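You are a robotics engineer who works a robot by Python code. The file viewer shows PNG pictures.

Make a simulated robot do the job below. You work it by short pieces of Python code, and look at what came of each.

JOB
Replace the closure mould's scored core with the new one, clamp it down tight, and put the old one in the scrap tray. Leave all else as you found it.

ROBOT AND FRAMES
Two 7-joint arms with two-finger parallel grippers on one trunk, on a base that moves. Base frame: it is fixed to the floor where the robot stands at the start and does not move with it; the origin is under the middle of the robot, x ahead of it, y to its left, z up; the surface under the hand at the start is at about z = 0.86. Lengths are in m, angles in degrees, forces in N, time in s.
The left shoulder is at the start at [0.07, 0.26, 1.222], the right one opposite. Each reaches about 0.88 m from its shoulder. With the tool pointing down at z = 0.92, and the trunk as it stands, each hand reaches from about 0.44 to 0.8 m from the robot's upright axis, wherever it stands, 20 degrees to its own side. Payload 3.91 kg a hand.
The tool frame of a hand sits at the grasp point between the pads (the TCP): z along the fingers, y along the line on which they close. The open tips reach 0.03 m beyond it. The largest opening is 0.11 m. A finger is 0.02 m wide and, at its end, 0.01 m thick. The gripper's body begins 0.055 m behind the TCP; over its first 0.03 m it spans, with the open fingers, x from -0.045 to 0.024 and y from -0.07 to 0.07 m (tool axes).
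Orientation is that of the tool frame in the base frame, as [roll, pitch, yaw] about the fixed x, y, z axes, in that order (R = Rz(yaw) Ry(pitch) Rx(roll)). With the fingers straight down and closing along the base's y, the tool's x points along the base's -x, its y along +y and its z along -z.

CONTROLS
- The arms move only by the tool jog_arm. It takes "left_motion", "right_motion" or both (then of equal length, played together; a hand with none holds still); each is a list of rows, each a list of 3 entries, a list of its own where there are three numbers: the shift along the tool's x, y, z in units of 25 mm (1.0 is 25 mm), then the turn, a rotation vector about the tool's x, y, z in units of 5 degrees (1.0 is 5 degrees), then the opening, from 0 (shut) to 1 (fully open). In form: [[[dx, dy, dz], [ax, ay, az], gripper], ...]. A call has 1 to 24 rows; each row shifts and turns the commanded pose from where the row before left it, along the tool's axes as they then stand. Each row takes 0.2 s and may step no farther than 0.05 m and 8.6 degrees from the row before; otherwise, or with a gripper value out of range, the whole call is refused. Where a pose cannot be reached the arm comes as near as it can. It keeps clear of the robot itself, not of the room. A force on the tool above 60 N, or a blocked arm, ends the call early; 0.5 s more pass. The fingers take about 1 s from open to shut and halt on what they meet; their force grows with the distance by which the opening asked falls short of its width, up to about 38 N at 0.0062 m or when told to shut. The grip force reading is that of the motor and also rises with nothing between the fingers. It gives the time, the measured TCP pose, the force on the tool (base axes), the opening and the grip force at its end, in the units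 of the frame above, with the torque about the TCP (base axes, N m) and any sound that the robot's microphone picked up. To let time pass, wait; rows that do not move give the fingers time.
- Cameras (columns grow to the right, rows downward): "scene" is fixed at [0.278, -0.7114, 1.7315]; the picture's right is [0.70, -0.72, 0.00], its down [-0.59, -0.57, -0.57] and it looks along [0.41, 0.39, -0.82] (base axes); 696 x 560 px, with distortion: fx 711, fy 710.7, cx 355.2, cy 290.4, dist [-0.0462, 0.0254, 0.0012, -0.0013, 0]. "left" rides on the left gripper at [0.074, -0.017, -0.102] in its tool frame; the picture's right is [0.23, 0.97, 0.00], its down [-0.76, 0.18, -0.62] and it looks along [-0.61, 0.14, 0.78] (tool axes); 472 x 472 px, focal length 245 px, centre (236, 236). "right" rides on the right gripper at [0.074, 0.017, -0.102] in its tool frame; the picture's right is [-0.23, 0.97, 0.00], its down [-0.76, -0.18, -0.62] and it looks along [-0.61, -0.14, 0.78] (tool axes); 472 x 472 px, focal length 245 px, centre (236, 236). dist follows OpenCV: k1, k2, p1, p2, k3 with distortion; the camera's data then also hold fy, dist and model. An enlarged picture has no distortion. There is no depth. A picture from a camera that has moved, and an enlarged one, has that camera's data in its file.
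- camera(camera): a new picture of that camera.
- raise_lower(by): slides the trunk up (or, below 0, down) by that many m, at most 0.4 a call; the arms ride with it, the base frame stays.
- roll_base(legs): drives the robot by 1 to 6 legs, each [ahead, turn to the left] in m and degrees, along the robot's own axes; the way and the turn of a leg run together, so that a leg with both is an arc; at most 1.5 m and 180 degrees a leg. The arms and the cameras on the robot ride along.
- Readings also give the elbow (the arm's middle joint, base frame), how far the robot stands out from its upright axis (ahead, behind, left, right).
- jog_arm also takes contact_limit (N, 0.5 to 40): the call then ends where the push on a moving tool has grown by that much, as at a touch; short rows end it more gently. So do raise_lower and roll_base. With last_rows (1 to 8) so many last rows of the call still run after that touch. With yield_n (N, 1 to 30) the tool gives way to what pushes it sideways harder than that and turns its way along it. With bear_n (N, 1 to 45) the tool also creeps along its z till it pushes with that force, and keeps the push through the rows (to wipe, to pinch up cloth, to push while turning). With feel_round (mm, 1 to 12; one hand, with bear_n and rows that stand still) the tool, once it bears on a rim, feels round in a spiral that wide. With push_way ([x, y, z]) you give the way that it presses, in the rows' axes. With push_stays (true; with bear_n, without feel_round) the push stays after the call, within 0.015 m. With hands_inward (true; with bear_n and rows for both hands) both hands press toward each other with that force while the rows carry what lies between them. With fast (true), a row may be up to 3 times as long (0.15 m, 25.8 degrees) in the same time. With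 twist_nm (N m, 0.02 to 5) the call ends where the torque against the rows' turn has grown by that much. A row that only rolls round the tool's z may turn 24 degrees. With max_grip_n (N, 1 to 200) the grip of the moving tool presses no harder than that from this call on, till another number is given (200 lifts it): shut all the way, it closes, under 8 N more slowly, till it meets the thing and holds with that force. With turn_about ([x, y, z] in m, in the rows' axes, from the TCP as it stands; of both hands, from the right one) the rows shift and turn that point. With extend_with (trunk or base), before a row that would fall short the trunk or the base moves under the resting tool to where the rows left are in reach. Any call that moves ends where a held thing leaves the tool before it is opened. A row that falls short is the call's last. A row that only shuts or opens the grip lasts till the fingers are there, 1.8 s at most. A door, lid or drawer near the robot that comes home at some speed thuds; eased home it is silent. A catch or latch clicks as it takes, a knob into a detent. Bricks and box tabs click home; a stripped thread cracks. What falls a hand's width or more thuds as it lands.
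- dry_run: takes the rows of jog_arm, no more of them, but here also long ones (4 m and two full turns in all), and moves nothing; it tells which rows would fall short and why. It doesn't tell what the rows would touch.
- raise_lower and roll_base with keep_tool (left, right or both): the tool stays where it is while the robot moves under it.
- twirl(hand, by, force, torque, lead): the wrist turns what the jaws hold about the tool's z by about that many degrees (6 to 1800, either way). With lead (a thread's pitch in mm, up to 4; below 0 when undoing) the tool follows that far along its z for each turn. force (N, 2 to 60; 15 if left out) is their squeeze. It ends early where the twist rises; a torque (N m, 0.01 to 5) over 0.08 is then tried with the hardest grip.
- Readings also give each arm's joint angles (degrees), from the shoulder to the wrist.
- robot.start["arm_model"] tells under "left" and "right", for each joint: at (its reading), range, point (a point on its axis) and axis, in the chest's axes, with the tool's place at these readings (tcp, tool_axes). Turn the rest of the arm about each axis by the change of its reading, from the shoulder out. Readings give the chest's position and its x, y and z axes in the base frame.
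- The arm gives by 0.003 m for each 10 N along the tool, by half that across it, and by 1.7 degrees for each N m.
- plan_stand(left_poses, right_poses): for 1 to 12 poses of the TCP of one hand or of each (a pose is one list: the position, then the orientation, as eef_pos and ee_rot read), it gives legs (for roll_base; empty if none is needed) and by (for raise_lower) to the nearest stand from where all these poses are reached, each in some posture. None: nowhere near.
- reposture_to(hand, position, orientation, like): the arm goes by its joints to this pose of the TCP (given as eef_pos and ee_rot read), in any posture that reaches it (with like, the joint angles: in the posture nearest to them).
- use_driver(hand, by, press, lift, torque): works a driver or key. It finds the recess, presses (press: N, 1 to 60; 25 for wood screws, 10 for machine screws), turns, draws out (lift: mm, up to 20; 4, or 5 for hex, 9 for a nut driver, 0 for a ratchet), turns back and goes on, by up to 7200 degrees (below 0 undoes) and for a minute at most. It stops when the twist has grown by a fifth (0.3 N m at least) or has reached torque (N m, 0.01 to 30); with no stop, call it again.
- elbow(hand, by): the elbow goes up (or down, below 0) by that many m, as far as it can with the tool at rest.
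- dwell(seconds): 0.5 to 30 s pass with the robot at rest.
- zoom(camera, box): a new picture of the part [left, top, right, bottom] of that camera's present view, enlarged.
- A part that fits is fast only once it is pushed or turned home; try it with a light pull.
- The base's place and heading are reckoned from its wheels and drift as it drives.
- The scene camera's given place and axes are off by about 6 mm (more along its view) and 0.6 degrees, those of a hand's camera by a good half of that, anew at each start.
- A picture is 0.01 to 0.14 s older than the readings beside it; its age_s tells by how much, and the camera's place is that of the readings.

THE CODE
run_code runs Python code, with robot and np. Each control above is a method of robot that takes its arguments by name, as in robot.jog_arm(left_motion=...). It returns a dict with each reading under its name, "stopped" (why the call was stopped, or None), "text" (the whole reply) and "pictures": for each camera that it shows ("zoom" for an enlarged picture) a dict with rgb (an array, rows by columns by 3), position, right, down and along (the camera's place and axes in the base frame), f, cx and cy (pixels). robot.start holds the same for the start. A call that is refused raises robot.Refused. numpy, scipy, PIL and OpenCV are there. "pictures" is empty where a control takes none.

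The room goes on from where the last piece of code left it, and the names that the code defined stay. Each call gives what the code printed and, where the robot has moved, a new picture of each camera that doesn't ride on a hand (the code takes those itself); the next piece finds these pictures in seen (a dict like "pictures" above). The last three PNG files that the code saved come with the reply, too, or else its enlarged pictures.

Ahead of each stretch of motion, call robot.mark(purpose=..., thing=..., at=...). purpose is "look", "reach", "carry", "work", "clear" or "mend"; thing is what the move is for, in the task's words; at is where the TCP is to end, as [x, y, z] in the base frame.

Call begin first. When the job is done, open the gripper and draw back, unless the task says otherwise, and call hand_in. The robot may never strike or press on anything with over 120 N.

Request:
begin()

```text
The code runs in /workdir/runs/start0.
time_s: 0.0
left_eef_pos: [0.3849, -0.0399, 1.0698]
left_ee_rot: [-179.9, -0.1, -179.9]
left_ft_force: [0.1, -0.5, 1.0]
left_moment: [-0.01, 0.02, 0.02]
left_grip_width: 0.11
left_finger_force: 0.0
left_joint angles: [127.9, -7.4, -110.7, 111.0, -52.3, 26.2, -149.6]
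left_elbow: [0.3703, 0.1842, 1.4412]
right_eef_pos: [0.4207, -0.4738, 1.0889]
right_ee_rot: [-179.9, 0.0, 179.9]
right_ft_force: [0.1, -0.2, 0.0]
right_moment: [0.0, -0.04, 0.02]
right_grip_width: 0.1097
right_finger_force: 0.1
right_joint angles: [-24.8, 129.0, 17.5, 115.5, -62.5, 25.6, 136.5]
right_elbow: [0.1966, -0.5468, 1.432]
trunk travel left (down, up): [-0.732, 0.208]
robot x, y, heading: [0.0009, 0.0018, 0.0]
stands out: [0.474, 0.284, 0.324, 0.633]
chest position: [0.0002, -0.0, 1.2227]
chest axes: [[1.0, 0.0, -0.0001], [0.0, 1.0, 0.0002], [0.0001, -0.0002, 1.0]]
at 0 s; pictures: scene
```

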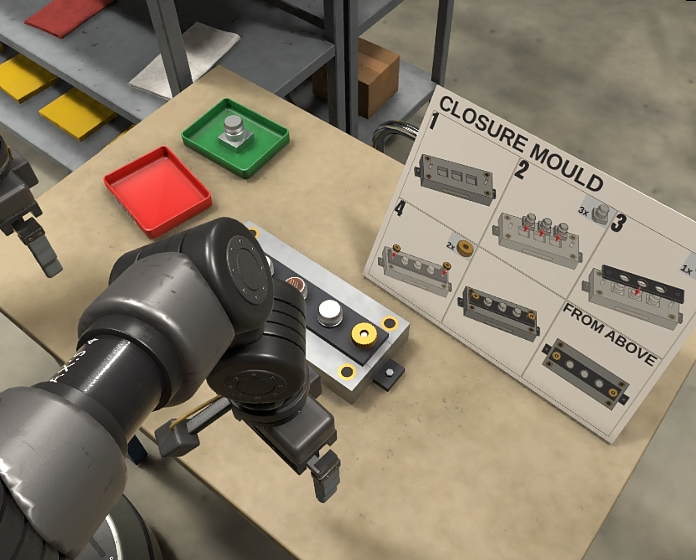

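```python
from PIL import Image
import json
def save(p,name):
    Image.fromarray(np.asarray(p['rgb']).astype(np.uint8)).save(name)
print(robot.start.keys())
print(robot.start['arm_model'])
r=robot.zoom(camera='scene',box=[360,80,696,450]); save(r['pictures']['zoom'],'a.png')
print({k:v for k,v in r['pictures']['zoom'].items() if k!='rgb'}, r['pictures']['zoom']['rgb'].shape)
r=robot.camera(camera='left'); save(r['pictures']['left'],'b.png')
print({k:v for k,v in r['pictures']['left'].items() if k!='rgb'})
r=robot.camera(camera='right'); save(r['pictures']['right'],'c.png')
print({k:v for k,v in r['pictures']['right'].items() if k!='rgb'})
```

```text
dict_keys(['stopped', 'text', 'time_s', 'left_eef_pos', 'left_ee_rot', 'left_ft_force', 'left_moment', 'left_grip_width', 'left_finger_force', 'left_joint angles', 'left_elbow', 'right_eef_pos', 'right_ee_rot', 'right_ft_force', 'right_moment', 'right_grip_width', 'right_finger_force', 'right_joint angles', 'right_elbow', 'trunk travel left (down, up)', 'robot x, y, heading', 'stands out', 'chest position', 'chest axes', 'pictures', 'arm_model'])
{'left': {'at': [127.87, -7.4, -110.7, 111.03, -52.27, 26.21, -149.64], 'range': [[-66.0, 170.0], [-23.0, 147.0], [-147.0, 147.0], [2.0, 144.0], [-84.0, 84.0], [-115.0, 115.0], [-172.0, 172.0]], 'point': [[0.0698, 0.1881, 0.0], [0.0698, 0.2604, 0.0], [0.1587, 0.2458, 0.0691], [0.3698, 0.183, 0.2195], [0.355, -0.0213, 0.1061], [0.3845, -0.0387, 0.0365], [0.3845, -0.0388, -0.0185]], 'axis': [[0.0, -1.0, 0.0002], [-0.6139, 0.0002, 0.7894], [-0.7828, 0.1286, -0.6089], [0.6102, 0.3503, -0.7106], [-0.7744, 0.453, -0.4417], [0.5057, 0.8627, -0.0016], [0.0007, 0.0015, 1.0]], 'slides': [False, False, False, False, False, False, False], 'tcp': [0.3844, -0.039, -0.1535], 'tool_axes': [[-1.0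, 0.0003, 0.0007], [0.0003, 1.0, -0.0015], [-0.0007, -0.0015, -1.0]]}, 'right': {'at': [-24.81, 128.97, 17.45, 115.55, -62.48, 25.64, 136.51], 'range': [[-66.0, 170.0], [-23.0, 147.0], [-147.0, 147.0], [2.0, 144.0], [-84.0, 84.0], [-115.0, 115.0], [-172.0, 172.0]], 'point': [[0.0698, -0.1875, 0.0001], [0.0698, -0.2599, 0.0001], [0.0998, -0.3481, 0.065], [0.1995, -0.5482, 0.2104], [0.3952, -0.4501, 0.1272], [0.4196, -0.4733, 0.0574], [0.4196, -0.4733, 0.0024]], 'axis': [[0.0, -1.0, 0.0002], [-0.9078, 0.0001, 0.4194], [0.2637, -0.7774, 0.5711], [0.0388, 0.6001, 0.799], [0.6536, -0.6201, 0.4339], [0.6882, 0.7255, 0.0], [0.001, -0.0009, -1.0]], 'slides': [False, False, False, False, False, False, False], 'tcp': [0.4198, -0.4734, -0.1326], 'tool_axes': [[-1.0, 0.0, -0.001], [0.0, 1.0, -0.0009], [0.001, -0.0009, -1.0]]}}
{'position': array([ 0.278 , -0.7114,  1.7315]), 'right': array([ 0.6966, -0.7175,  0.    ]), 'down': array([-0.5918, -0.5746, -0.5654]), 'along': array([ 0.4057,  0.3938, -0.8248]), 'f': 1064.9, 'cx': 147.2, 'cy': 320.2, 'age_s': 0.064} (562, 696, 3)
{'position': array([ 0.3123, -0.0572,  1.1714]), 'right': array([-0.2276,  0.9737, -0.0013]), 'down': array([0.7613, 0.1788, 0.6232]), 'along': array([ 0.6071,  0.1408, -0.782 ]), 'f': 244.7, 'cx': 236.0, 'cy': 236.0, 'age_s': 0.049}
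{'position': array([ 0.3457, -0.4555,  1.1914]), 'right': array([ 2.277e-01,  9.737e-01, -3.000e-04]), 'down': array([ 0.7615, -0.1778,  0.6233]), 'along': array([ 0.6068, -0.1422, -0.782 ]), 'f': 244.7, 'cx': 236.0, 'cy': 236.0, 'age_s': 0.034}
at 0 s; pictures: a.png, b.png, c.png
```

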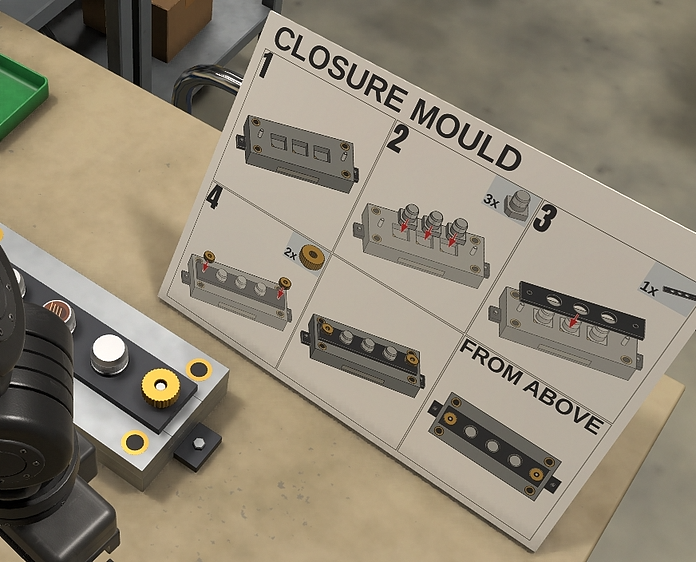

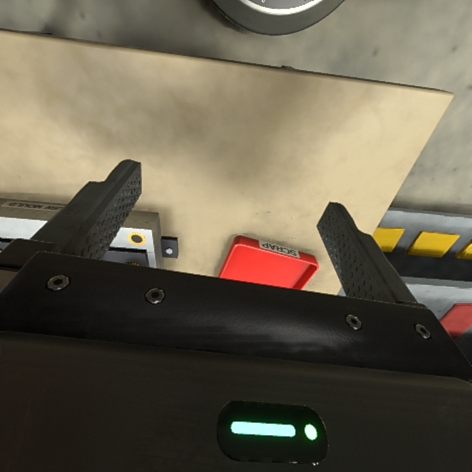

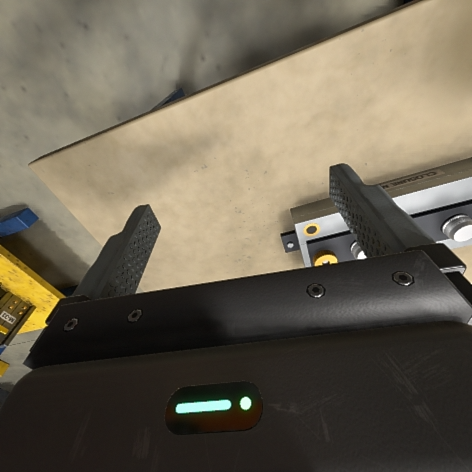

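```python
def zs(box,name,cam='scene'):
    r=robot.zoom(camera=cam,box=box); p=r['pictures']['zoom']; save(p,name); return p
z1=zs([240,215,420,405],'a.png')
z2=zs([195,95,275,175],'b.png')
z3=zs([480,170,630,290],'c.png')
```

```text
at 0 s; pictures: a.png, b.png, c.png
```

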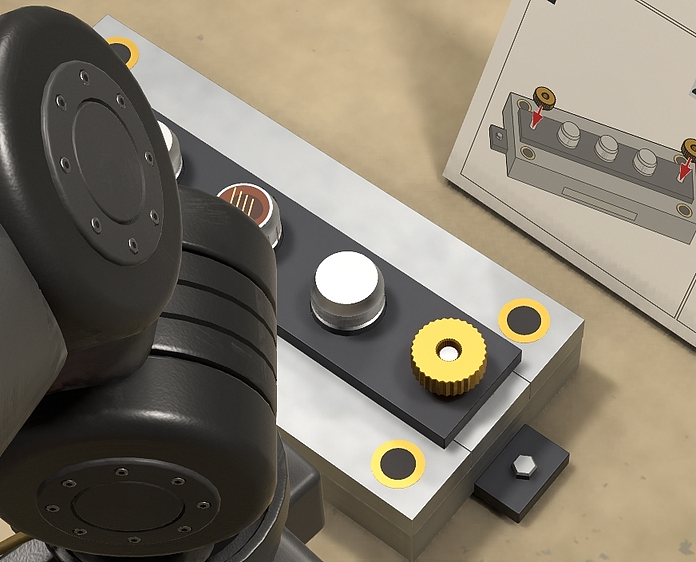

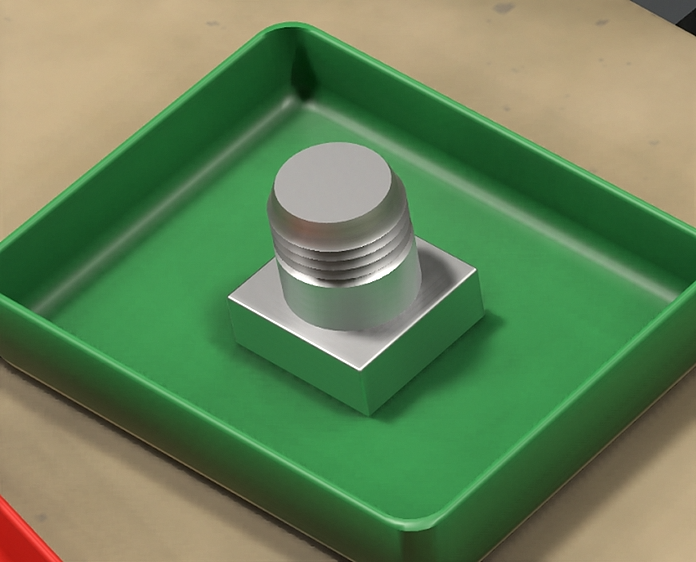

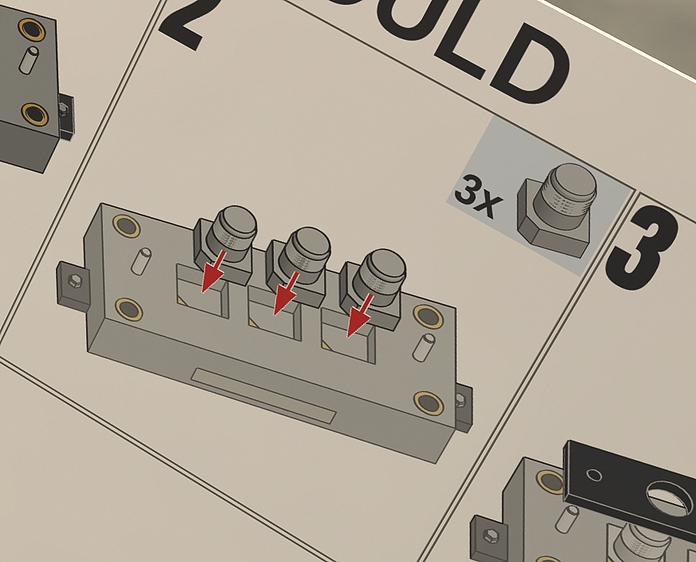

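```python
z4=zs([400,130,510,220],'a.png')
z5=zs([370,215,490,315],'b.png')
z6=zs([570,240,696,340],'c.png')
```

```text
at 0 s; pictures: a.png, b.png, c.png
```

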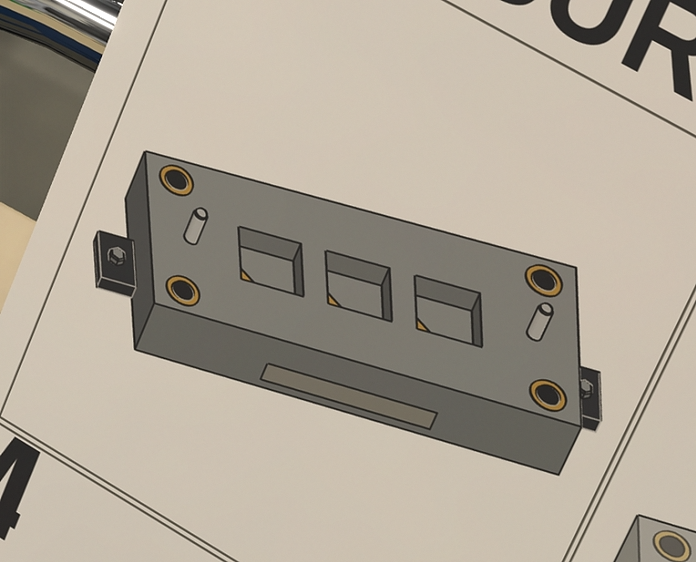

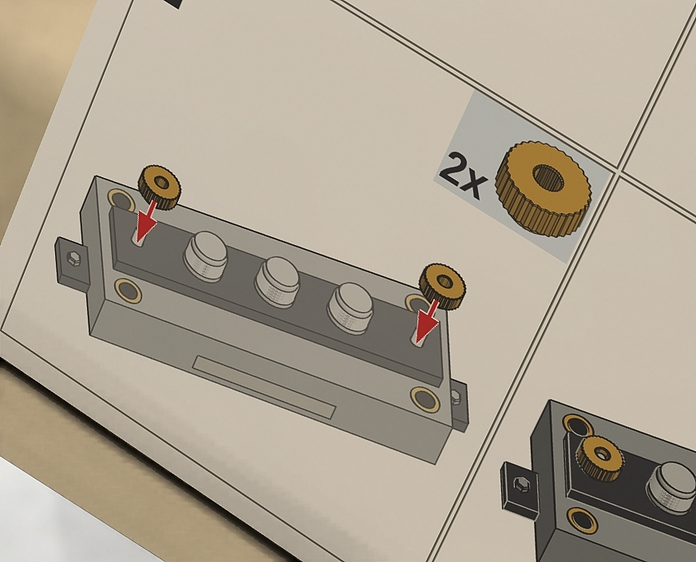

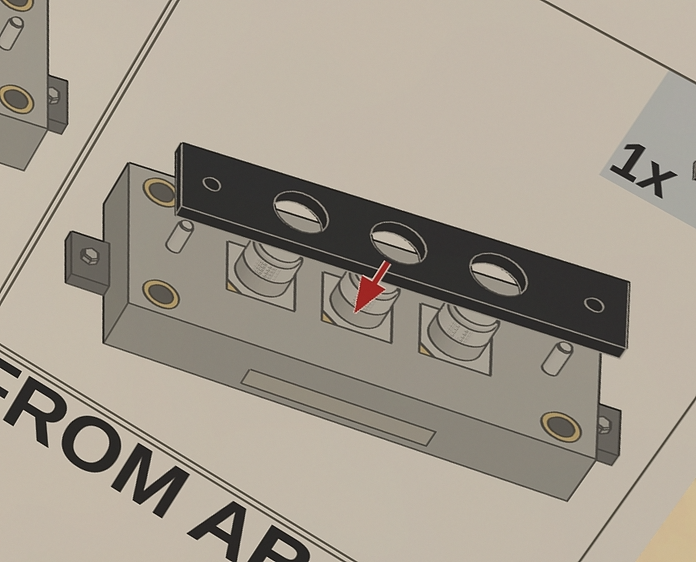

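```python
import cv2
from scipy.spatial.transform import Rotation as Rot
np.set_printoptions(precision=4,suppress=True)
def ray(p,u,v):
    if 'dist' in p and p['dist'] is not None:
        K=np.array([[p['f'],0,p['cx']],[0,p.get('fy',p['f']),p['cy']],[0,0,1]])
        x,y=cv2.undistortPoints(np.array([[[u,v]]],float),K,np.array(p['dist'],float))[0,0]
    else:
        x=(u-p['cx'])/p['f']; y=(v-p['cy'])/p['f']
    d=np.array(p['along'])+x*np.array(p['right'])+y*np.array(p['down'])
    return np.array(p['position'],float), d/np.linalg.norm(d)
def onz(p,u,v,z):
    o,d=ray(p,u,v); return o+d*(z-o[2])/d[2]
def proj(p,X):
    d=np.array(X)-np.array(p['position']); zz=d@np.array(p['along'])
    return np.array([p['cx']+p['f']*(d@np.array(p['right']))/zz, p['cy']+p['f']*(d@np.array(p['down']))/zz])
def tri(obs):
    A=np.zeros((3,3));b=np.zeros(3);rs=[ray(*o) for o in obs]
    for o,d in rs:
        M=np.eye(3)-np.outer(d,d);A+=M;b+=M@o
    X=np.linalg.solve(A,b)
    return X,[np.linalg.norm(np.cross(X-o,d)) for o,d in rs]
zr=zs([270,150,472,290],'a.png','right')
zl=zs([0,170,200,290],'b.png','left')
zl2=zs([200,210,340,310],'c.png','left')
for p in (z1,zr,zl): print({k:v for k,v in p.items() if k!='rgb'},p['rgb'].shape)
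```

```text
{'position': array([ 0.278 , -0.7114,  1.7315]), 'right': array([ 0.6966, -0.7175,  0.    ]), 'down': array([-0.5918, -0.5746, -0.5654]), 'along': array([ 0.4057,  0.3938, -0.8248]), 'f': 2098.3, 'cx': 422.3, 'cy': 223.1, 'age_s': 0.064} (562, 696, 3)
{'position': array([ 0.3457, -0.4555,  1.1914]), 'right': array([ 0.2277,  0.9737, -0.0003]), 'down': array([ 0.7615, -0.1778,  0.6233]), 'along': array([ 0.6068, -0.1422, -0.782 ]), 'f': 571.7, 'cx': -79.4, 'cy': 273.4, 'age_s': 0.034} (472, 472, 3)
{'position': array([ 0.3123, -0.0572,  1.1714]), 'right': array([-0.2276,  0.9737, -0.0013]), 'down': array([0.7613, 0.1788, 0.6232]), 'along': array([ 0.6071,  0.1408, -0.782 ]), 'f': 577.4, 'cx': 557.0, 'cy': 250.2, 'age_s': 0.049} (472, 472, 3)
at 0 s; pictures: a.png, b.png, c.png
```

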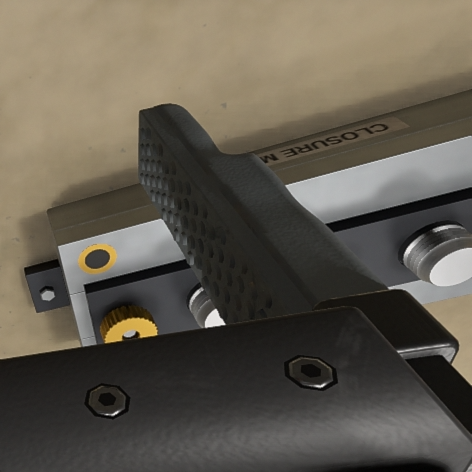

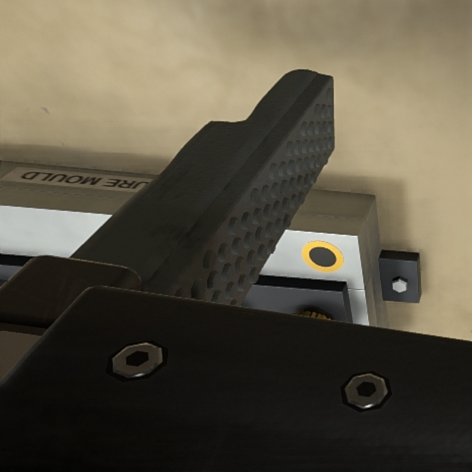

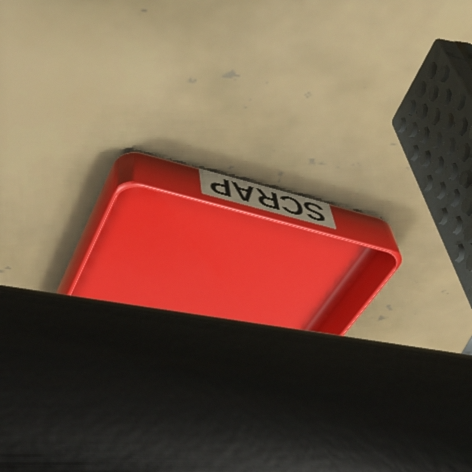

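```python
for n,a,b in [('bush FR',(398,463),(97,258)),('bolt',(524,464),(47,294)),('nutR',(448,348),(129,335)),('corner',(412,520),(58,246)),('platecorner',(445,440),(86,293))]:
    print(n,tri([(z1,*a),(zr,*b)]))
for z in (0.90,0.91):
  print(z)
  for n,a in [('bushFR',(398,463)),('bushBR',(524,320)),('bushBL',(120,54)),('cFR',(412,520)),('cBR',(584,319)),('cBL',(108,15))]:
    print(n,onz(z1,*a,z))
  print('bushFL left',onz(zl,323,256,z), 'bushFR right', onz(zr,97,258,z))
```

```text
bush FR (array([ 0.5878, -0.3955,  0.8967]), [np.float64(0.00015374290259787955), np.float64(0.00015374290259791392)])
bolt (array([ 0.6392, -0.4267,  0.866 ]), [np.float64(0.0003399969937431743), np.float64(0.0003399969937432492)])
nutR (array([ 0.6338, -0.3826,  0.925 ]), [np.float64(0.0007503701095515745), np.float64(0.0007503701095515624)])
corner (array([ 0.5721, -0.4195,  0.8969]), [np.float64(0.0004387698648910919), np.float64(0.00043876986489109466)])
platecorner (array([ 0.607 , -0.4059,  0.9066]), [np.float64(0.00040889569771615297), np.float64(0.00040889569771615606)])
0.9
bushFR [ 0.5865 -0.3969  0.9   ]
bushBR [ 0.6807 -0.3865  0.9   ]
bushBL [ 0.6547 -0.1315  0.9   ]
cFR [ 0.5707 -0.421   0.9   ]
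cBR [ 0.7006 -0.4062  0.9   ]
cBL [ 0.6675 -0.1076  0.9   ]
bushFL left [ 0.5598 -0.1454  0.9   ] bushFR right [ 0.5852 -0.396   0.9   ]
0.91
bushFR [ 0.5828 -0.4007  0.91  ]
bushBR [ 0.6759 -0.3904  0.91  ]
bushBL [ 0.6502 -0.1384  0.91  ]
cFR [ 0.5672 -0.4245  0.91  ]
cBR [ 0.6955 -0.4099  0.91  ]
cBL [ 0.6628 -0.1148  0.91  ]
bushFL left [ 0.5507 -0.1422  0.91  ] bushFR right [ 0.577  -0.3981  0.91  ]
at 0 s; pictures: none, as the robot has not moved
```

```python
S=robot.start['pictures']['scene']
print({k:v for k,v in S.items() if k!='rgb'})
ZT=0.857
print('new core foot bottom corners',onz(z2,368,416,0.86),onz(z2,485,311,0.86),onz(z2,238,345,0.86))
for z in (0.876,0.88,0.884):
    print(z,[onz(z2,*a,z) for a in [(360,370),(477,269),(229,297)]])
for z in (0.91,0.915,0.92): print('top',onz(z2,332,182,z), np.linalg.norm(onz(z2,274,184,z)-onz(z2,391,180,z)))
print('red rim',[onz(S,*a,0.882) for a in [(104,179),(163,146),(212,198),(150,232)]])
print('green rim',[onz(S,*a,0.877) for a in [(181,133),(226,98),(290,131),(245,171)]])
print('sheet bottom',onz(S,364,276,ZT),onz(S,611,444,ZT))
print('table',[onz(S,*a,ZT) for a in [(220,66),(0,315),(160,440),(295,558),(600,558),(690,410)]])
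L0=robot.camera(camera='left')['pictures']['left'];R0=robot.camera(camera='right')['pictures']['right']
print('table L',onz(L0,454,93,ZT),onz(L0,0,31,ZT),'R',onz(R0,29,163,ZT),onz(R0,420,0,ZT))
print('plate',[onz(z1,*a,0.907) for a in [(445,440),(521,350)]])
for z in (0.925,0.93,0.935,0.94): print(z,'coreR',onz(z1,346,276,z),'mid',onz(z1,246,205,z), 'nut',onz(z1,448,348,z),np.linalg.norm(onz(z1,410,348,z)-onz(z1,487,348,z)))
zz=zs([305,290,385,360],'a.png'); zz2=zs([255,245,335,315],'b.png')
```

```text
{'position': array([ 0.278 , -0.7114,  1.7315]), 'right': array([ 0.6966, -0.7175,  0.    ]), 'down': array([-0.5918, -0.5746, -0.5654]), 'along': array([ 0.4057,  0.3938, -0.8248]), 'f': 711.0, 'cx': 355.2, 'cy': 290.4, 'fy': 710.7, 'dist': array([-0.0462,  0.0254,  0.0012, -0.0013,  0.    ]), 'model': 'radial', 'age_s': 0.064}
new core foot bottom corners [0.7698 0.047  0.86  ] [0.8143 0.054  0.86  ] [0.7634 0.0891 0.86  ]
0.876 [array([0.7697, 0.0464, 0.876 ]), array([0.8128, 0.0525, 0.876 ]), array([0.7637, 0.089 , 0.876 ])]
0.88 [array([0.7674, 0.0429, 0.88  ]), array([0.8103, 0.049 , 0.88  ]), array([0.7614, 0.0853, 0.88  ])]
0.884 [array([0.7651, 0.0393, 0.884 ]), array([0.8078, 0.0454, 0.884 ]), array([0.7591, 0.0815, 0.884 ])]
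top [0.7871 0.07   0.91  ] 0.02817105613338966
top [0.784  0.0652 0.915 ] 0.027999595049193696
top [0.7809 0.0605 0.92  ] 0.02782813396499789
red rim [array([0.5687, 0.1425, 0.882 ]), array([0.6822, 0.1341, 0.882 ]), array([ 0.6651, -0.0175,  0.882 ]), array([ 0.5541, -0.0029,  0.882 ])]
green rim [array([0.7256, 0.1423, 0.877 ]), array([0.838 , 0.1561, 0.877 ]), array([0.8597, 0.0101, 0.877 ]), array([ 0.7433, -0.0063,  0.877 ])]
sheet bottom [ 0.7364 -0.285   0.857 ] [ 0.7667 -0.7037  0.857 ]
table [array([0.9025, 0.256 , 0.857 ]), array([0.3136, 0.0501, 0.857 ]), array([ 0.3603, -0.276 ,  0.857 ]), array([ 0.3813, -0.5116,  0.857 ]), array([ 0.634 , -0.7741,  0.857 ]), array([ 0.883 , -0.7548,  0.857 ])]
table L [0.3012 0.1905 0.857 ] [ 0.3579 -0.286   0.857 ] R [ 0.4103 -0.7709  0.857 ] [ 0.3562 -0.2714  0.857 ]
plate [array([ 0.6066, -0.4065,  0.907 ]), array([ 0.6645, -0.3992,  0.907 ])]
0.925 coreR [ 0.6293 -0.3217  0.925 ] mid [ 0.6245 -0.2599  0.925 ] nut [ 0.6341 -0.3818  0.925 ] 0.0344764462065518
0.93 coreR [ 0.6271 -0.3241  0.93  ] mid [ 0.6224 -0.2627  0.93  ] nut [ 0.6319 -0.3839  0.93  ] 0.03426270506453972
0.935 coreR [ 0.6249 -0.3266  0.935 ] mid [ 0.6202 -0.2655  0.935 ] nut [ 0.6297 -0.3859  0.935 ] 0.03404896392252771
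0.94 coreR [ 0.6227 -0.329   0.94  ] mid [ 0.6181 -0.2683  0.94  ] nut [ 0.6274 -0.388   0.94  ] 0.03383522278051559
at 0 s; pictures: a.png, b.png
```

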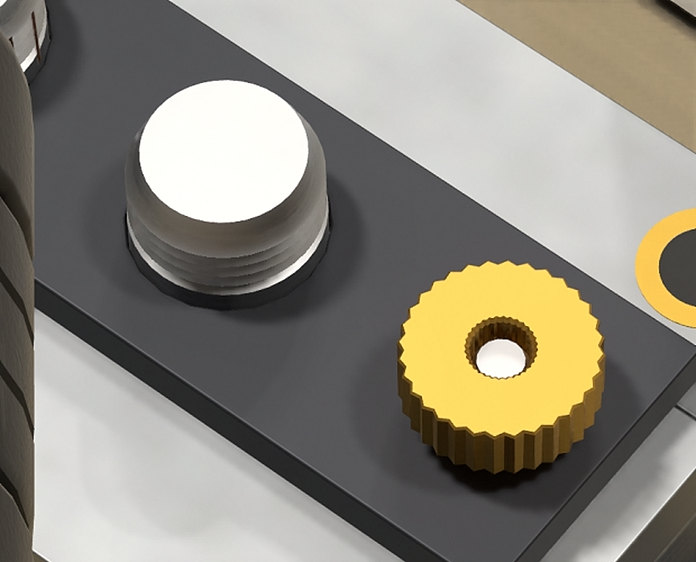

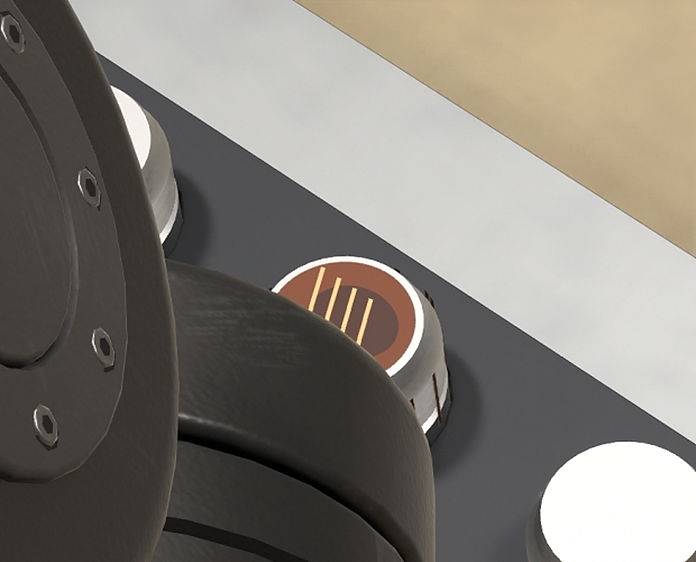

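```python
def P(x,y,z,yaw): return [x,y,z,180,0,yaw]
Lp=[P(0.609,-0.144,0.94,186),P(0.621,-0.263,0.93,186),P(0.621,-0.263,1.0,186),P(0.617,0.064,0.92,186),P(0.788,0.07,0.92,186),P(0.788,0.07,1.0,96),P(0.788,0.07,0.92,6),P(0.788,0.07,0.92,276)]
Rp=[P(0.634,-0.383,0.94,186),P(0.621,-0.263,0.93,96),P(0.621,-0.263,0.93,276),P(0.621,-0.263,1.0,276)]
try:
    r=robot.plan_stand(left_poses=Lp,right_poses=Rp); print(r['text'])
except Exception as e: print(e)
for z in (0.0,0.1,0.2,0.3,0.4): print(z,onz(L0,280,34,z))
for z in (0.0,0.3,0.6,0.8): print('blue',z,onz(R0,178,92,z),onz(S,138,460,z))
print(tri([(R0,178,92),(S,138,460)]))
zs([60,400,260,560],'a.png'); zs([120,0,400,140],'b.png','left');zs([0,0,472,240],'c.png','right');
```

```text
legs: [[0.0, -45.0], [0.2121, 0.0], [0.0, 30.0]]
by: 0.1
0.0 [0.256  0.0948 0.    ]
0.1 [0.2608 0.0818 0.1   ]
0.2 [0.2656 0.0689 0.2   ]
0.3 [0.2704 0.0559 0.3   ]
0.4 [0.2753 0.0429 0.4   ]
blue 0.0 [ 0.4543 -0.7338  0.    ] [0.3684 0.1473 0.    ]
blue 0.3 [ 0.427  -0.6637  0.3   ] [ 0.3527 -0.0015  0.3   ]
blue 0.6 [ 0.3996 -0.5937  0.6   ] [ 0.3371 -0.1503  0.6   ]
blue 0.8 [ 0.3814 -0.5469  0.8   ] [ 0.3266 -0.2494  0.8   ]
(array([ 0.3245, -0.4516,  1.2111]), [np.float64(0.019348348179114926), np.float64(0.019348348179114898)])
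at 0 s; pictures: scene, a.png, b.png, c.png
```

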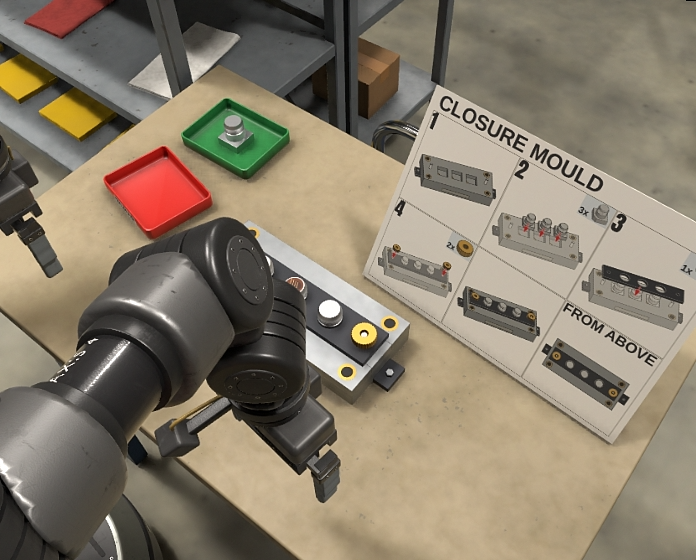

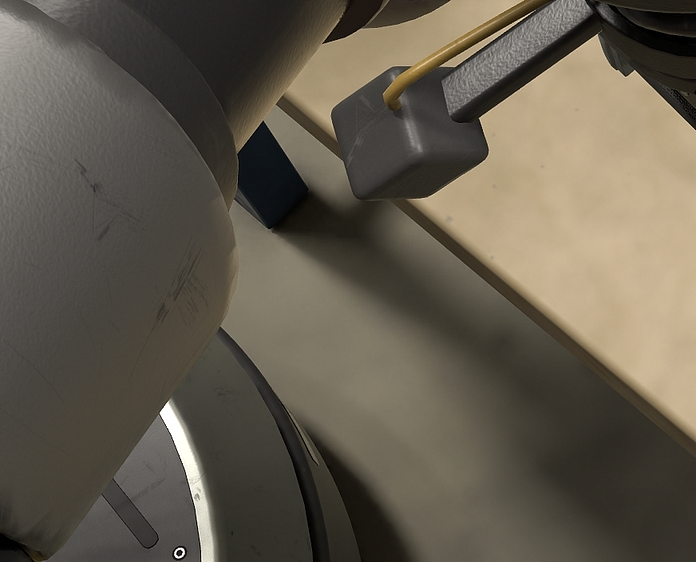

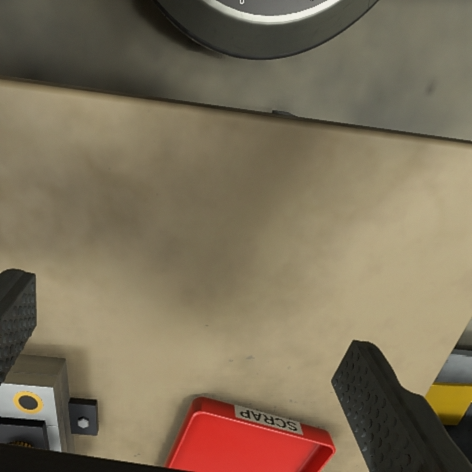

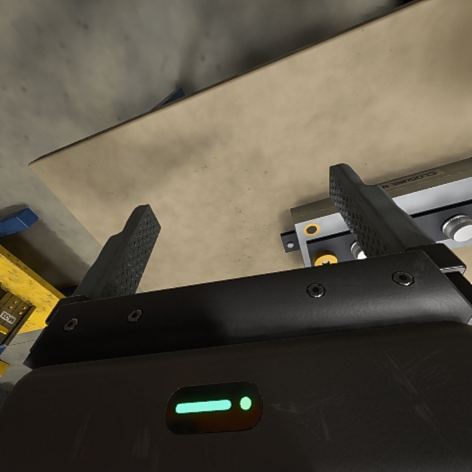

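```python
from scipy.optimize import least_squares
AM=robot.start['arm_model']
def fk(h,q,full=False):
    m=AM[h]; R=np.eye(3); t=np.zeros(3); pts=[]
    for i in range(7):
        a=np.array(m['axis'][i]); a=a/np.linalg.norm(a); p=np.array(m['point'][i])
        pts.append(R@p+t)
        Ri=Rot.from_rotvec(a*np.radians(q[i]-m['at'][i])).as_matrix()
        t=t+R@(p-Ri@p); R=R@Ri
    out=(R@np.array(m['tcp'])+t, R@np.array(m['tool_axes']).T)
    return (out+(pts,)) if full else out
def Rm(e): return Rot.from_euler('xyz',e,degrees=True).as_matrix()
def ik(h,pose,stand,q0=None,zc=1.2227):
    Rb=Rm([0,0,stand[2]]); p=Rb.T@(np.array(pose[:3])-[stand[0],stand[1],zc]); R=Rb.T@Rm(pose[3:])
    rg=np.array(AM[h]['range']); rg[6]=[-720,720]; q0=np.array(AM[h]['at'] if q0 is None else q0,float)
    def f(q):
        pp,RR=fk(h,q); return np.r_[(pp-p)*1000,np.degrees(Rot.from_matrix(RR.T@R).as_rotvec())*3,(q-q0)*0.01]
    s=least_squares(f,np.clip(q0,rg[:,0]+2.1,rg[:,1]-2.1),bounds=(rg[:,0]+2,rg[:,1]-2))
    return s.x,np.linalg.norm(s.fun[:6])
for st in [(0.078,-0.014,-20),(0.10,-0.04,-22),(0.12,-0.07,-25)]:
    print(st)
    for h,PP in (('left',Lp[:5]+[P(0.5,-0.15,0.89,186)]),('right',Rp+[P(0.52,-0.40,0.89,186)])):
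        for p in PP:
            q,e=ik(h,p,st); print(h,p[:3],p[5],q.round(0),round(e,2))
```

```text
(0.078, -0.014, -20)
left [0.609, -0.144, 0.94] 186 [ 109.    0. -130.   89.  -51.   20. -155.] 0.0
left [0.621, -0.263, 0.93] 186 [ 104.  -20. -139.   57.  -47.   39. -157.] 0.01
left [0.621, -0.263, 1.0] 186 [ 112.  -19. -137.   59.  -48.   44. -157.] 0.01
left [0.617, 0.064, 0.92] 186 [ 113.   28. -138.  114.  -49.    5. -165.] 0.0
left [0.788, 0.07, 0.92] 186 [ 107.   20. -145.   71.  -47.   30. -190.] 0.0
left [0.5, -0.15, 0.89] 186 [ 105.   -5. -127.  103.  -50.    6. -138.] 0.0
right [0.634, -0.383, 0.94] 186 [-64. 145.  45. 104. -30.   7. 133.] 127.91
right [0.621, -0.263, 0.93] 96 [-64. 145.  48. 114. -26.   2. 231.] 171.97
right [0.621, -0.263, 0.93] 276 [-64. 145.  48. 114. -26.   2.  51.] 171.95
right [0.621, -0.263, 1.0] 276 [-64. 145.  57. 112. -34.   6.  54.] 147.14
right [0.52, -0.4, 0.89] 186 [-64. 145.  36. 112. -30.   3. 135.] 83.75
(0.1, -0.04, -22)
left [0.609, -0.144, 0.94] 186 [ 111.    6. -129.  100.  -51.   14. -150.] 0.0
left [0.621, -0.263, 0.93] 186 [ 106.  -12. -132.   72.  -51.   28. -154.] 0.0
left [0.621, -0.263, 1.0] 186 [ 114.  -10. -129.   74.  -53.   34. -154.] 0.0
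left [0.617, 0.064, 0.92] 186 [ 114.   35. -139.  122.  -51.    0. -164.] 0.0
left [0.788, 0.07, 0.92] 186 [ 110.   28. -145.   82.  -47.   23. -188.] 0.0
left [0.5, -0.15, 0.89] 186 [ 105.   -1. -127.  113.  -50.    1. -132.] 0.0
right [0.634, -0.383, 0.94] 186 [-64. 145.  47. 108. -30.   5. 135.] 137.41
right [0.621, -0.263, 0.93] 96 [-64. 145.  49. 118. -25.   1. 232.] 186.44
right [0.621, -0.263, 0.93] 276 [-64. 145.  49. 118. -25.   1.  52.] 186.43
right [0.621, -0.263, 1.0] 276 [-64. 145.  58. 117. -32.   5.  55.] 161.34
right [0.52, -0.4, 0.89] 186 [-64. 145.  38. 117. -30.   1. 136.] 94.46
(0.12, -0.07, -25)
left [0.609, -0.144, 0.94] 186 [ 112.   13. -130.  112.  -51.    9. -145.] 0.0
left [0.621, -0.263, 0.93] 186 [ 108.   -3. -128.   87.  -51.   19. -148.] 0.0
left [0.621, -0.263, 1.0] 186 [ 115.   -1. -125.   90.  -54.   26. -148.] 0.0
left [0.617, 0.064, 0.92] 186 [ 116.   44. -142.  130.  -53.   -5. -163.] 0.0
left [0.788, 0.07, 0.92] 186 [ 113.   39. -145.   92.  -50.   17. -189.] 0.0
left [0.5, -0.15, 0.89] 186 [ 106.    3. -128.  124.  -50.   -5. -126.] 0.0
right [0.634, -0.383, 0.94] 186 [-64. 145.  49. 113. -28.   3. 136.] 157.57
right [0.621, -0.263, 0.93] 96 [-64. 145.  51. 122. -23.  -0. 233.] 211.36
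right [0.621, -0.263, 0.93] 276 [-64. 145.  51. 122. -23.  -0.  53.] 211.34
right [0.621, -0.263, 1.0] 276 [-64. 145.  60. 121. -29.   3.  56.] 185.95
right [0.52, -0.4, 0.89] 186 [-64. 145.  40. 121. -28.  -1. 137.] 114.6
at 0 s; pictures: none, as the robot has not moved
```

```python
rng=np.random.default_rng(0)
def scan(h,pose,st,n=60):
    rg=np.array(AM[h]['range']); out=[]
    for i in range(n):
        q,e=ik(h,pose,st,rng.uniform(rg[:,0],rg[:,1]))
        if e<0.5:
            q[6]=(q[6]+180)%360-180
            out.append(np.r_[q,fk(h,q,True)[2][3]*1000])
    out=np.array(out); 
    return out[np.argsort(out[:,0])] if len(out) else out
np.set_printoptions(linewidth=200)
st=(0.10,-0.04,-22)
print(scan('right',P(0.634,-0.383,0.94,186),st).round(0))
print(scan('right',P(0.4207,-0.4738,1.0889,180),(0,0,0)).round(0))
print(scan('left',P(0.621,-0.263,0.94,186),st).round(0))
```

```text
[[  93.    7. -101.   60.  -82.    8.  115.  449. -274.   12.]
 [  93.    7. -101.   60.  -82.    8.  115.  449. -274.   12.]
 [  93.    7. -101.   60.  -82.    8.  115.  449. -274.   12.]
 [  93.    7. -101.   60.  -82.    8.  115.  449. -274.   12.]
 [  93.    7. -101.   60.  -82.    8.  115.  449. -274.   12.]
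 [  93.    7. -101.   60.  -82.    8.  115.  449. -274.   12.]
 [  93.    7. -101.   60.  -82.    8.  115.  449. -274.   12.]
 [  93.    7. -101.   60.  -82.    8.  115.  449. -274.   12.]
 [  93.    7. -101.   60.  -82.    8.  115.  449. -274.   12.]
 [  94.    7. -104.   61.  -80.   10.  116.  449. -274.   19.]
 [  99.    5. -118.   65.  -69.   20.  123.  446. -268.   48.]
 [ 106.    2. -135.   71.  -52.   29.  134.  440. -251.   85.]
 [ 110.   -1. -144.   73.  -41.   33.  141.  435. -237.  103.]
 [ 110.   -1. -145.   73.  -40.   33.  142.  434. -235.  105.]
 [ 110.   -1. -145.   73.  -40.   33.  142.  434. -235.  105.]
 [ 110.   -1. -145.   73.  -40.   33.  142.  434. -235.  105.]]
[[ -36.  119.   42.  114.  -82.   21.  134.  207. -582.  147.]
 [ -35.  119.   39.  114.  -80.   22.  134.  205. -580.  153.]
 [ -28.  125.   24.  115.  -69.   24.  135.  201. -561.  191.]
 [ -27.  127.   22.  115.  -66.   25.  136.  201. -556.  198.]
 [ -26.  127.   21.  115.  -66.   25.  136.  201. -555.  199.]
 [ -24.  133.   12.  116.  -56.   27.  137.  202. -534.  227.]
 [ -23.  133.   11.  116.  -55.   27.  138.  202. -532.  230.]
 [ -22.  145.   -5.  117.  -35.   29.  141.  214. -479.  275.]
 [ -22.  145.   -5.  117.  -35.   29.  141.  214. -479.  275.]
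 [ -22.  145.   -5.  117.  -35.   29.  141.  214. -479.  275.]
 [ -22.  145.   -5.  117.  -35.   29.  141.  214. -479.  275.]
 [ -22.  145.   -5.  117.  -35.   29.  141.  214. -479.  275.]
 [ -22.  141.   -0.  116.  -41.   29.  140.  209. -496.  263.]
 [ -22.  142.   -1.  116.  -41.   29.  140.  209. -496.  263.]
 [ 113.   -9.   92.  114.   82.   21.  164.  419. -234.  147.]
 [ 113.   -9.   92.  114.   82.   21.  164.  419. -234.  147.]
 [ 113.   -9.   92.  114.   82.   21.  164.  419. -234.  147.]
 [ 113.   -9.   92.  114.   82.   21.  164.  419. -234.  147.]
 [ 113.   -9.   92.  114.   82.   21.  164.  419. -234.  147.]
 [ 113.   -9.   92.  114.   82.   21.  164.  419. -234.  147.]
 [ 113.   -9.   92.  114.   82.   21.  164.  419. -234.  147.]
 [ 121.   -8.  103.  115.   69.   24.  162.  399. -238.  188.]
 [ 125.   -7.  109.  115.   62.   26.  161.  385. -244.  211.]
 [ 129.   -5.  114.  116.   55.   27.  160.  373. -252.  229.]
 [ 144.   61. -138.  114.  -82.   21.  134.  207. -582.  147.]
 [ 144.   61. -138.  114.  -82.   21.  134.  207. -582.  147.]
 [ 147.   59. -145.  114.  -77.   23.  134.  204. -576.  163.]
 [ 147.   59. -145.  114.  -77.   23.  134.  204. -576.  163.]
 [ 147.   59. -145.  114.  -77.   23.  134.  204. -576.  163.]
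 [ 149.   10.  145.  117.   12.   31.  151.  284. -344.  302.]
 [ 149.   10.  145.  117.   12.   31.  151.  284. -344.  302.]
 [ 149.   10.  145.  117.   12.   31.  151.  284. -344.  302.]]
[[  93.   -7. -100.   62.  -82.    7. -173.  442.  187.   12.]
 [  93.   -7. -100.   62.  -82.    7. -173.  442.  187.   12.]
 [  93.   -7. -100.   62.  -82.    7. -173.  442.  187.   12.]
 [  93.   -7. -100.   62.  -82.    7. -173.  442.  187.   12.]
 [  93.   -7. -100.   62.  -82.    7. -173.  442.  187.   12.]
 [  93.   -7. -100.   62.  -82.    7. -173.  442.  187.   12.]
 [  93.   -7. -100.   62.  -82.    7. -173.  442.  187.   12.]
 [  93.   -7. -100.   62.  -82.    7. -173.  442.  187.   12.]
 [  93.   -7. -100.   62.  -82.    7. -173.  442.  187.   12.]
 [  93.   -7. -100.   62.  -82.    7. -173.  442.  187.   12.]
 [  93.   -7. -100.   62.  -82.    7. -173.  442.  187.   12.]
 [  93.   -7. -100.   62.  -82.    7. -173.  442.  187.   12.]
 [  93.   -7. -100.   62.  -82.    7. -173.  442.  187.   12.]
 [  93.   -7. -100.   62.  -82.    7. -173.  442.  187.   12.]
 [  93.   -7. -101.   62.  -82.    8. -173.  442.  187.   14.]
 [  95.   -7. -106.   64.  -78.   12. -171.  441.  185.   26.]
 [  99.   -8. -113.   67.  -71.   17. -167.  439.  182.   44.]
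 [ 101.   -9. -119.   69.  -65.   21. -163.  436.  178.   59.]
 [ 112.  -15. -142.   76.  -37.   33. -145.  414.  146.  112.]
 [ 113.  -16. -145.   76.  -32.   34. -143.  410.  139.  117.]
 [ 113.  -16. -145.   76.  -32.   34. -143.  410.  139.  117.]
 [ 113.  -16. -145.   76.  -32.   34. -143.  410.  139.  117.]]
at 0 s; pictures: none, as the robot has not moved
```

```python
def margin(h,pose,st,zc=1.2227):
    rg=np.array(AM[h]['range'])[:6]; best=(-99,None)
    for q3 in (-90,-105,-120,-135,-150):
        q,e=ik(h,pose,st,[100,10,q3,80,-65-(q3+120)*1.0,20,0],zc)
        if e<0.5:
            m=np.minimum(q[:6]-rg[:,0],rg[:,1]-q[:6]).min()
            if m>best[0]: best=(m,q)
    return best
LL=[P(0.609,-0.144,0.94,276),P(0.621,-0.263,0.93,6),P(0.621,-0.263,1.02,6),P(0.617,0.064,0.91,320),P(0.788,0.07,0.91,278),P(0.788,0.07,1.0,278),P(0.50,-0.14,0.89,276)]
RR_=[P(0.634,-0.383,0.94,276),P(0.621,-0.263,0.93,276),P(0.621,-0.263,1.0,276),P(0.52,-0.40,0.89,276),P(0.56,-0.56,1.0,276)]
for st in [(0.078,-0.014,-20),(0.098,-0.017,-20),(0.118,-0.023,-22),(0.116,-0.026,-25),(0.15,-0.15,-15)]:
  for zc in (1.2227,1.32):
    print(st,zc,[round(margin('left',p,st,zc)[0]) for p in LL],[round(margin('right',p,st,zc)[0]) for p in RR_])
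st=(0.118,-0.023,-22)
for p in LL: print(p,margin('left',p,st)[1].round(0))
for p in RR_: print(p,margin('right',p,st)[1].round(0))
# sheet lean
a=onz(S,364,276,ZT);b=onz(S,611,444,ZT);u=(b-a)/np.linalg.norm(b-a);o,d=ray(S,437,86);t=((a-o)@u)/(d@u);print('sheet top left',o+t*d)
```

```text
(0.078, -0.014, -20) 1.2227 [20, 4, 5, 20, 18, 13, 21] [20, 20, 19, 19, 12]
(0.078, -0.014, -20) 1.32 [21, -99, 4, 23, 11, 18, 21] [20, 18, 20, 25, 19]
(0.098, -0.017, -20) 1.2227 [20, 7, 7, 21, 19, 13, 21] [21, 20, 20, 18, 13]
(0.098, -0.017, -20) 1.32 [23, 4, 7, 22, 16, 20, 21] [20, 21, 22, 25, 19]
(0.118, -0.023, -22) 1.2227 [23, 12, 12, 21, 15, 17, 22] [22, 21, 21, 19, 14]
(0.118, -0.023, -22) 1.32 [25, 10, 12, 21, 22, 16, 22] [20, 20, 22, 25, 19]
(0.116, -0.026, -25) 1.2227 [23, 16, 17, 18, 16, 14, 25] [21, 17, 17, 20, 15]
(0.116, -0.026, -25) 1.32 [24, 15, 16, 21, 24, 16, 21] [20, 16, 17, 24, 19]
(0.15, -0.15, -15) 1.2227 [25, 20, 22, 15, 15, 15, 12] [23, 18, 18, 19, 16]
(0.15, -0.15, -15) 1.32 [20, 21, 20, 21, 22, 14, 18] [24, 17, 18, 22, 19]
[0.609, -0.144, 0.94, 180, 0, 276] [ 109.    5. -124.  100.  -55.   13.  -58.]
[0.621, -0.263, 0.93, 180, 0, 6] [  99.  -11. -116.   66.  -68.   19.   17.]
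[0.621, -0.263, 1.02, 180, 0, 6] [ 113.  -11. -121.   71.  -63.   32.   22.]
[0.617, 0.064, 0.91, 180, 0, 320] [ 105.   37. -126.  123.  -61.   -3.  -26.]
[0.788, 0.07, 0.91, 180, 0, 278] [ 105.   31. -132.   84.  -57.   16.  -98.]
[0.788, 0.07, 1.0, 180, 0, 278] [ 113.   33. -128.   86.  -67.   21.  -99.]
[0.5, -0.14, 0.89, 180, 0, 276] [ 101.   -1. -120.  114.  -58.   -1.  -41.]
[0.634, -0.383, 0.94, 180, 0, 276] [ 103.    8. -124.   73.  -62.   22.   38.]
[0.621, -0.263, 0.93, 180, 0, 276] [ 102.   -1. -119.   79.  -63.   17.   53.]
[0.621, -0.263, 1.0, 180, 0, 276] [ 114.   -2. -125.   83.  -56.   28.   59.]
[0.52, -0.4, 0.89, 180, 0, 276] [ 103.   21. -128.  102.  -55.    5.   50.]
[0.56, -0.56, 1.0, 180, 0, 276] [ 114.   28. -133.   79.  -63.   26.   21.]
sheet top left [ 0.8802 -0.2746  1.1259]
at 0 s; pictures: none, as the robot has not moved
```

```python
zleg=zs([60,400,260,560],'a.png')
print('leg',onz(zleg,272,230,0),onz(zleg,309,192,0))
leg=onz(zleg,272,230,0)[:2]
for d,a in ((0.115,-24),(0.12,-25),(0.11,-26)):
    st=(d*np.cos(np.radians(a)),d*np.sin(np.radians(a)),a)
    print(st,np.linalg.norm(leg-st[:2]),[round(margin('left',p,st)[0]) for p in LL],[round(margin('right',p,st)[0]) for p in RR_])

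from scipy.spatial.transform import Slerp
last=dict(robot.start)
GR={'left':1.0,'right':1.0}
def upd(r):
    last.update({k:v for k,v in r.items() if k!='pictures'}); return r
def pose(h): return np.array(last[h+'_eef_pos'],float),Rm(last[h+'_ee_rot'])
def show(r,hs=('left','right')):
    print('t',r.get('time_s'),'stopped:',r.get('stopped'))
    for h in hs:
        print(' ',h,r[h+'_eef_pos'],r[h+'_ee_rot'],'F',r[h+'_ft_force'],'M',r[h+'_moment'],'w',r[h+'_grip_width'],'gf',r[h+'_finger_force'],'q',r[h+'_joint angles'])
def Dn(yaw): return Rm([180,0,yaw])
def to_rows(p,R,samples):
    rows=[]
    for p2,R2,g in samples:
        rows.append([(R.T@(p2-p)/0.025).tolist(),(np.degrees(Rot.from_matrix(R.T@R2).as_rotvec())/5).tolist(),float(np.clip(g,0,1))]); p,R=p2,R2
    return rows
def curve(pts,rad=0.04):
    pts=[np.array(p,float) for p in pts]; out=[pts[0]]
    for i in range(1,len(pts)-1):
        a,b,c=pts[i-1:i+2]; la=np.linalg.norm(a-b); lc=np.linalg.norm(c-b)
        r1=min(rad,la*0.5); r2=min(rad,lc*0.5)
        A=b+(a-b)/la*r1; C=b+(c-b)/lc*r2
        for t in np.linspace(0,1,12): out.append((1-t)**2*A+2*t*(1-t)*b+t*t*C)
    out.append(pts[-1]); out=np.array(out)
    s=np.r_[0,np.cumsum(np.linalg.norm(np.diff(out,axis=0),axis=1)+1e-12)]
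    return out,s
def ease(n):
    if n<4: return np.arange(1,n+1)/n
    w=np.minimum(1,np.minimum(np.arange(n)+1,n-np.arange(n))/2.5); return np.cumsum(w)/w.sum()
def need(h,pts,R2=None,step=0.03,rad=0.04,win=(0,1),**k):
    p,R=pose(h); R2=R if R2 is None else R2; c,s=curve([p]+list(pts),rad)
    ang=np.degrees(Rot.from_matrix(R.T@R2).magnitude())
    for n in range(1,60):
        m=np.diff(np.r_[0,ease(n)]).max()
        if m*s[-1]<=step and m*ang/(win[1]-win[0])<=8.3: return n
def plan(h,pts,R2=None,g=None,n=None,step=0.03,rad=0.04,win=(0,1),gwin=(0,0.7)):
    p,R=pose(h); R2=R if R2 is None else R2; c,s=curve([p]+list(pts),rad)
    n=n or need(h,pts,R2,step,rad,win); g0=GR[h]; g=g0 if g is None else g
    rv=Rot.from_matrix(R.T@R2).as_rotvec(); sm=[]
    for u in ease(n):
        pp=np.array([np.interp(u*s[-1],s,c[:,k]) for k in range(3)])
        w=np.clip((u-win[0])/(win[1]-win[0]),0,1); wg=np.clip((u-gwin[0])/(gwin[1]-gwin[0]),0,1)
        sm.append((pp,R@Rot.from_rotvec(rv*w).as_matrix(),g0+(g-g0)*wg))
    return to_rows(p,R,sm)
def jog(left=None,right=None,quiet=False,**k):
    a={}
    if left is not None: a['left_motion']=left
    if right is not None: a['right_motion']=right
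    r=upd(robot.jog_arm(**a,**k))
    if left is not None: GR['left']=left[-1][2]
    if right is not None: GR['right']=right[-1][2]
    if not quiet: show(r,[h for h,x in (('left',left),('right',right)) if x is not None])
    return r
PIC=[]
def snap(h,box=None,name=None):
    r=robot.camera(camera=h) if box is None else robot.zoom(camera=h,box=box)
    p=dict(r['pictures'][h if box is None else 'zoom']); p['cam']=h
    if h!='scene': p['tcp'],p['R']=pose(h)
    PIC.append(p)
    if name: save(p,name)
    return p
print(robot.camera(camera='left')['text'])
```

```text
leg [0.3584 0.1359 0.    ] [0.3949 0.1402 0.    ]
(np.float64(0.1050577276288991), np.float64(-0.046774713953717025), -24) 0.3122738198324407 [22, 17, 18, 20, 14, 16, 25] [21, 15, 16, 21, 16]
(np.float64(0.10875693444439799), np.float64(-0.05071419140888393), -25) 0.3116232096877334 [23, 19, 21, 18, 15, 14, 24] [21, 13, 14, 22, 16]
(np.float64(0.09886734509290837), np.float64(-0.04822082614679851), -26) 0.3181503201228576 [22, 20, 22, 19, 14, 15, 24] [19, 11, 11, 22, 16]
taken
at 0 s; pictures: a.png
```

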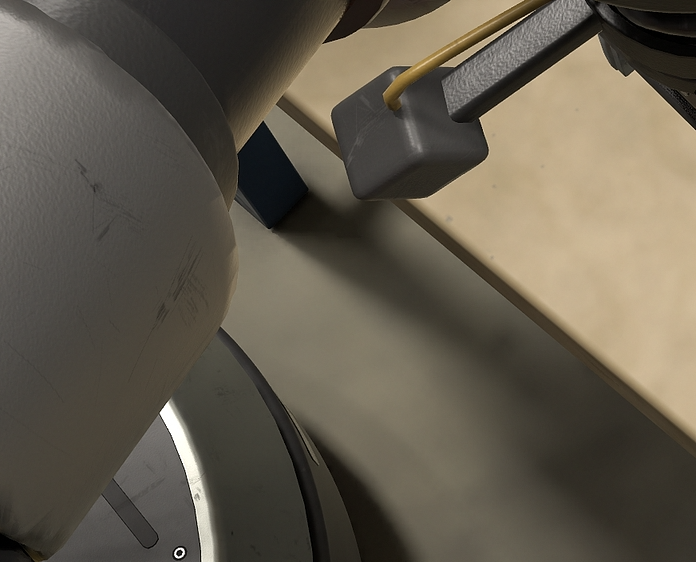

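```python
robot.mark(purpose='reach',thing='closure mould',at=[0.44,-0.24,1.07])
r=upd(robot.roll_base(legs=[[0,-24],[0.115,0]])); print(r['text'])
La=snap('left',None,'a.png'); Ra=snap('right',None,'b.png')
Sa=snap('scene',[195,215,420,405],'c.png')
```

```text
time_s: 3.1
left_eef_pos: [0.4377, -0.2369, 1.0693]
left_ee_rot: [-180.0, 0.0, 156.3]
left_ft_force: [-0.8, -0.3, -0.9]
left_moment: [-0.02, 0.0, 0.01]
left_grip_width: 0.11
left_finger_force: 0.1
left_joint angles: [127.9, -7.4, -110.7, 111.1, -52.3, 26.2, -149.6]
left_elbow: [0.5166, -0.0279, 1.4447]
right_eef_pos: [0.2974, -0.6498, 1.0899]
right_ee_rot: [-180.0, 0.2, 156.1]
right_ft_force: [-1.1, 0.2, 0.5]
right_moment: [-0.01, 0.0, 0.0]
right_grip_width: 0.1097
right_finger_force: 0.2
right_joint angles: [-24.8, 129.0, 17.4, 115.5, -62.5, 25.7, 136.5]
right_elbow: [0.0662, -0.6289, 1.4335]
trunk travel left (down, up): [-0.732, 0.208]
robot x, y, heading: [0.1071, -0.0421, -23.9]
stands out: [0.473, 0.284, 0.324, 0.633]
chest position: [0.1037, -0.0456, 1.2222]
chest axes: [[0.9149, -0.4037, 0.0012], [0.4037, 0.9149, 0.0002], [-0.0012, 0.0003, 1.0]]
at 3 s; pictures: scene, a.png, b.png, c.png
```

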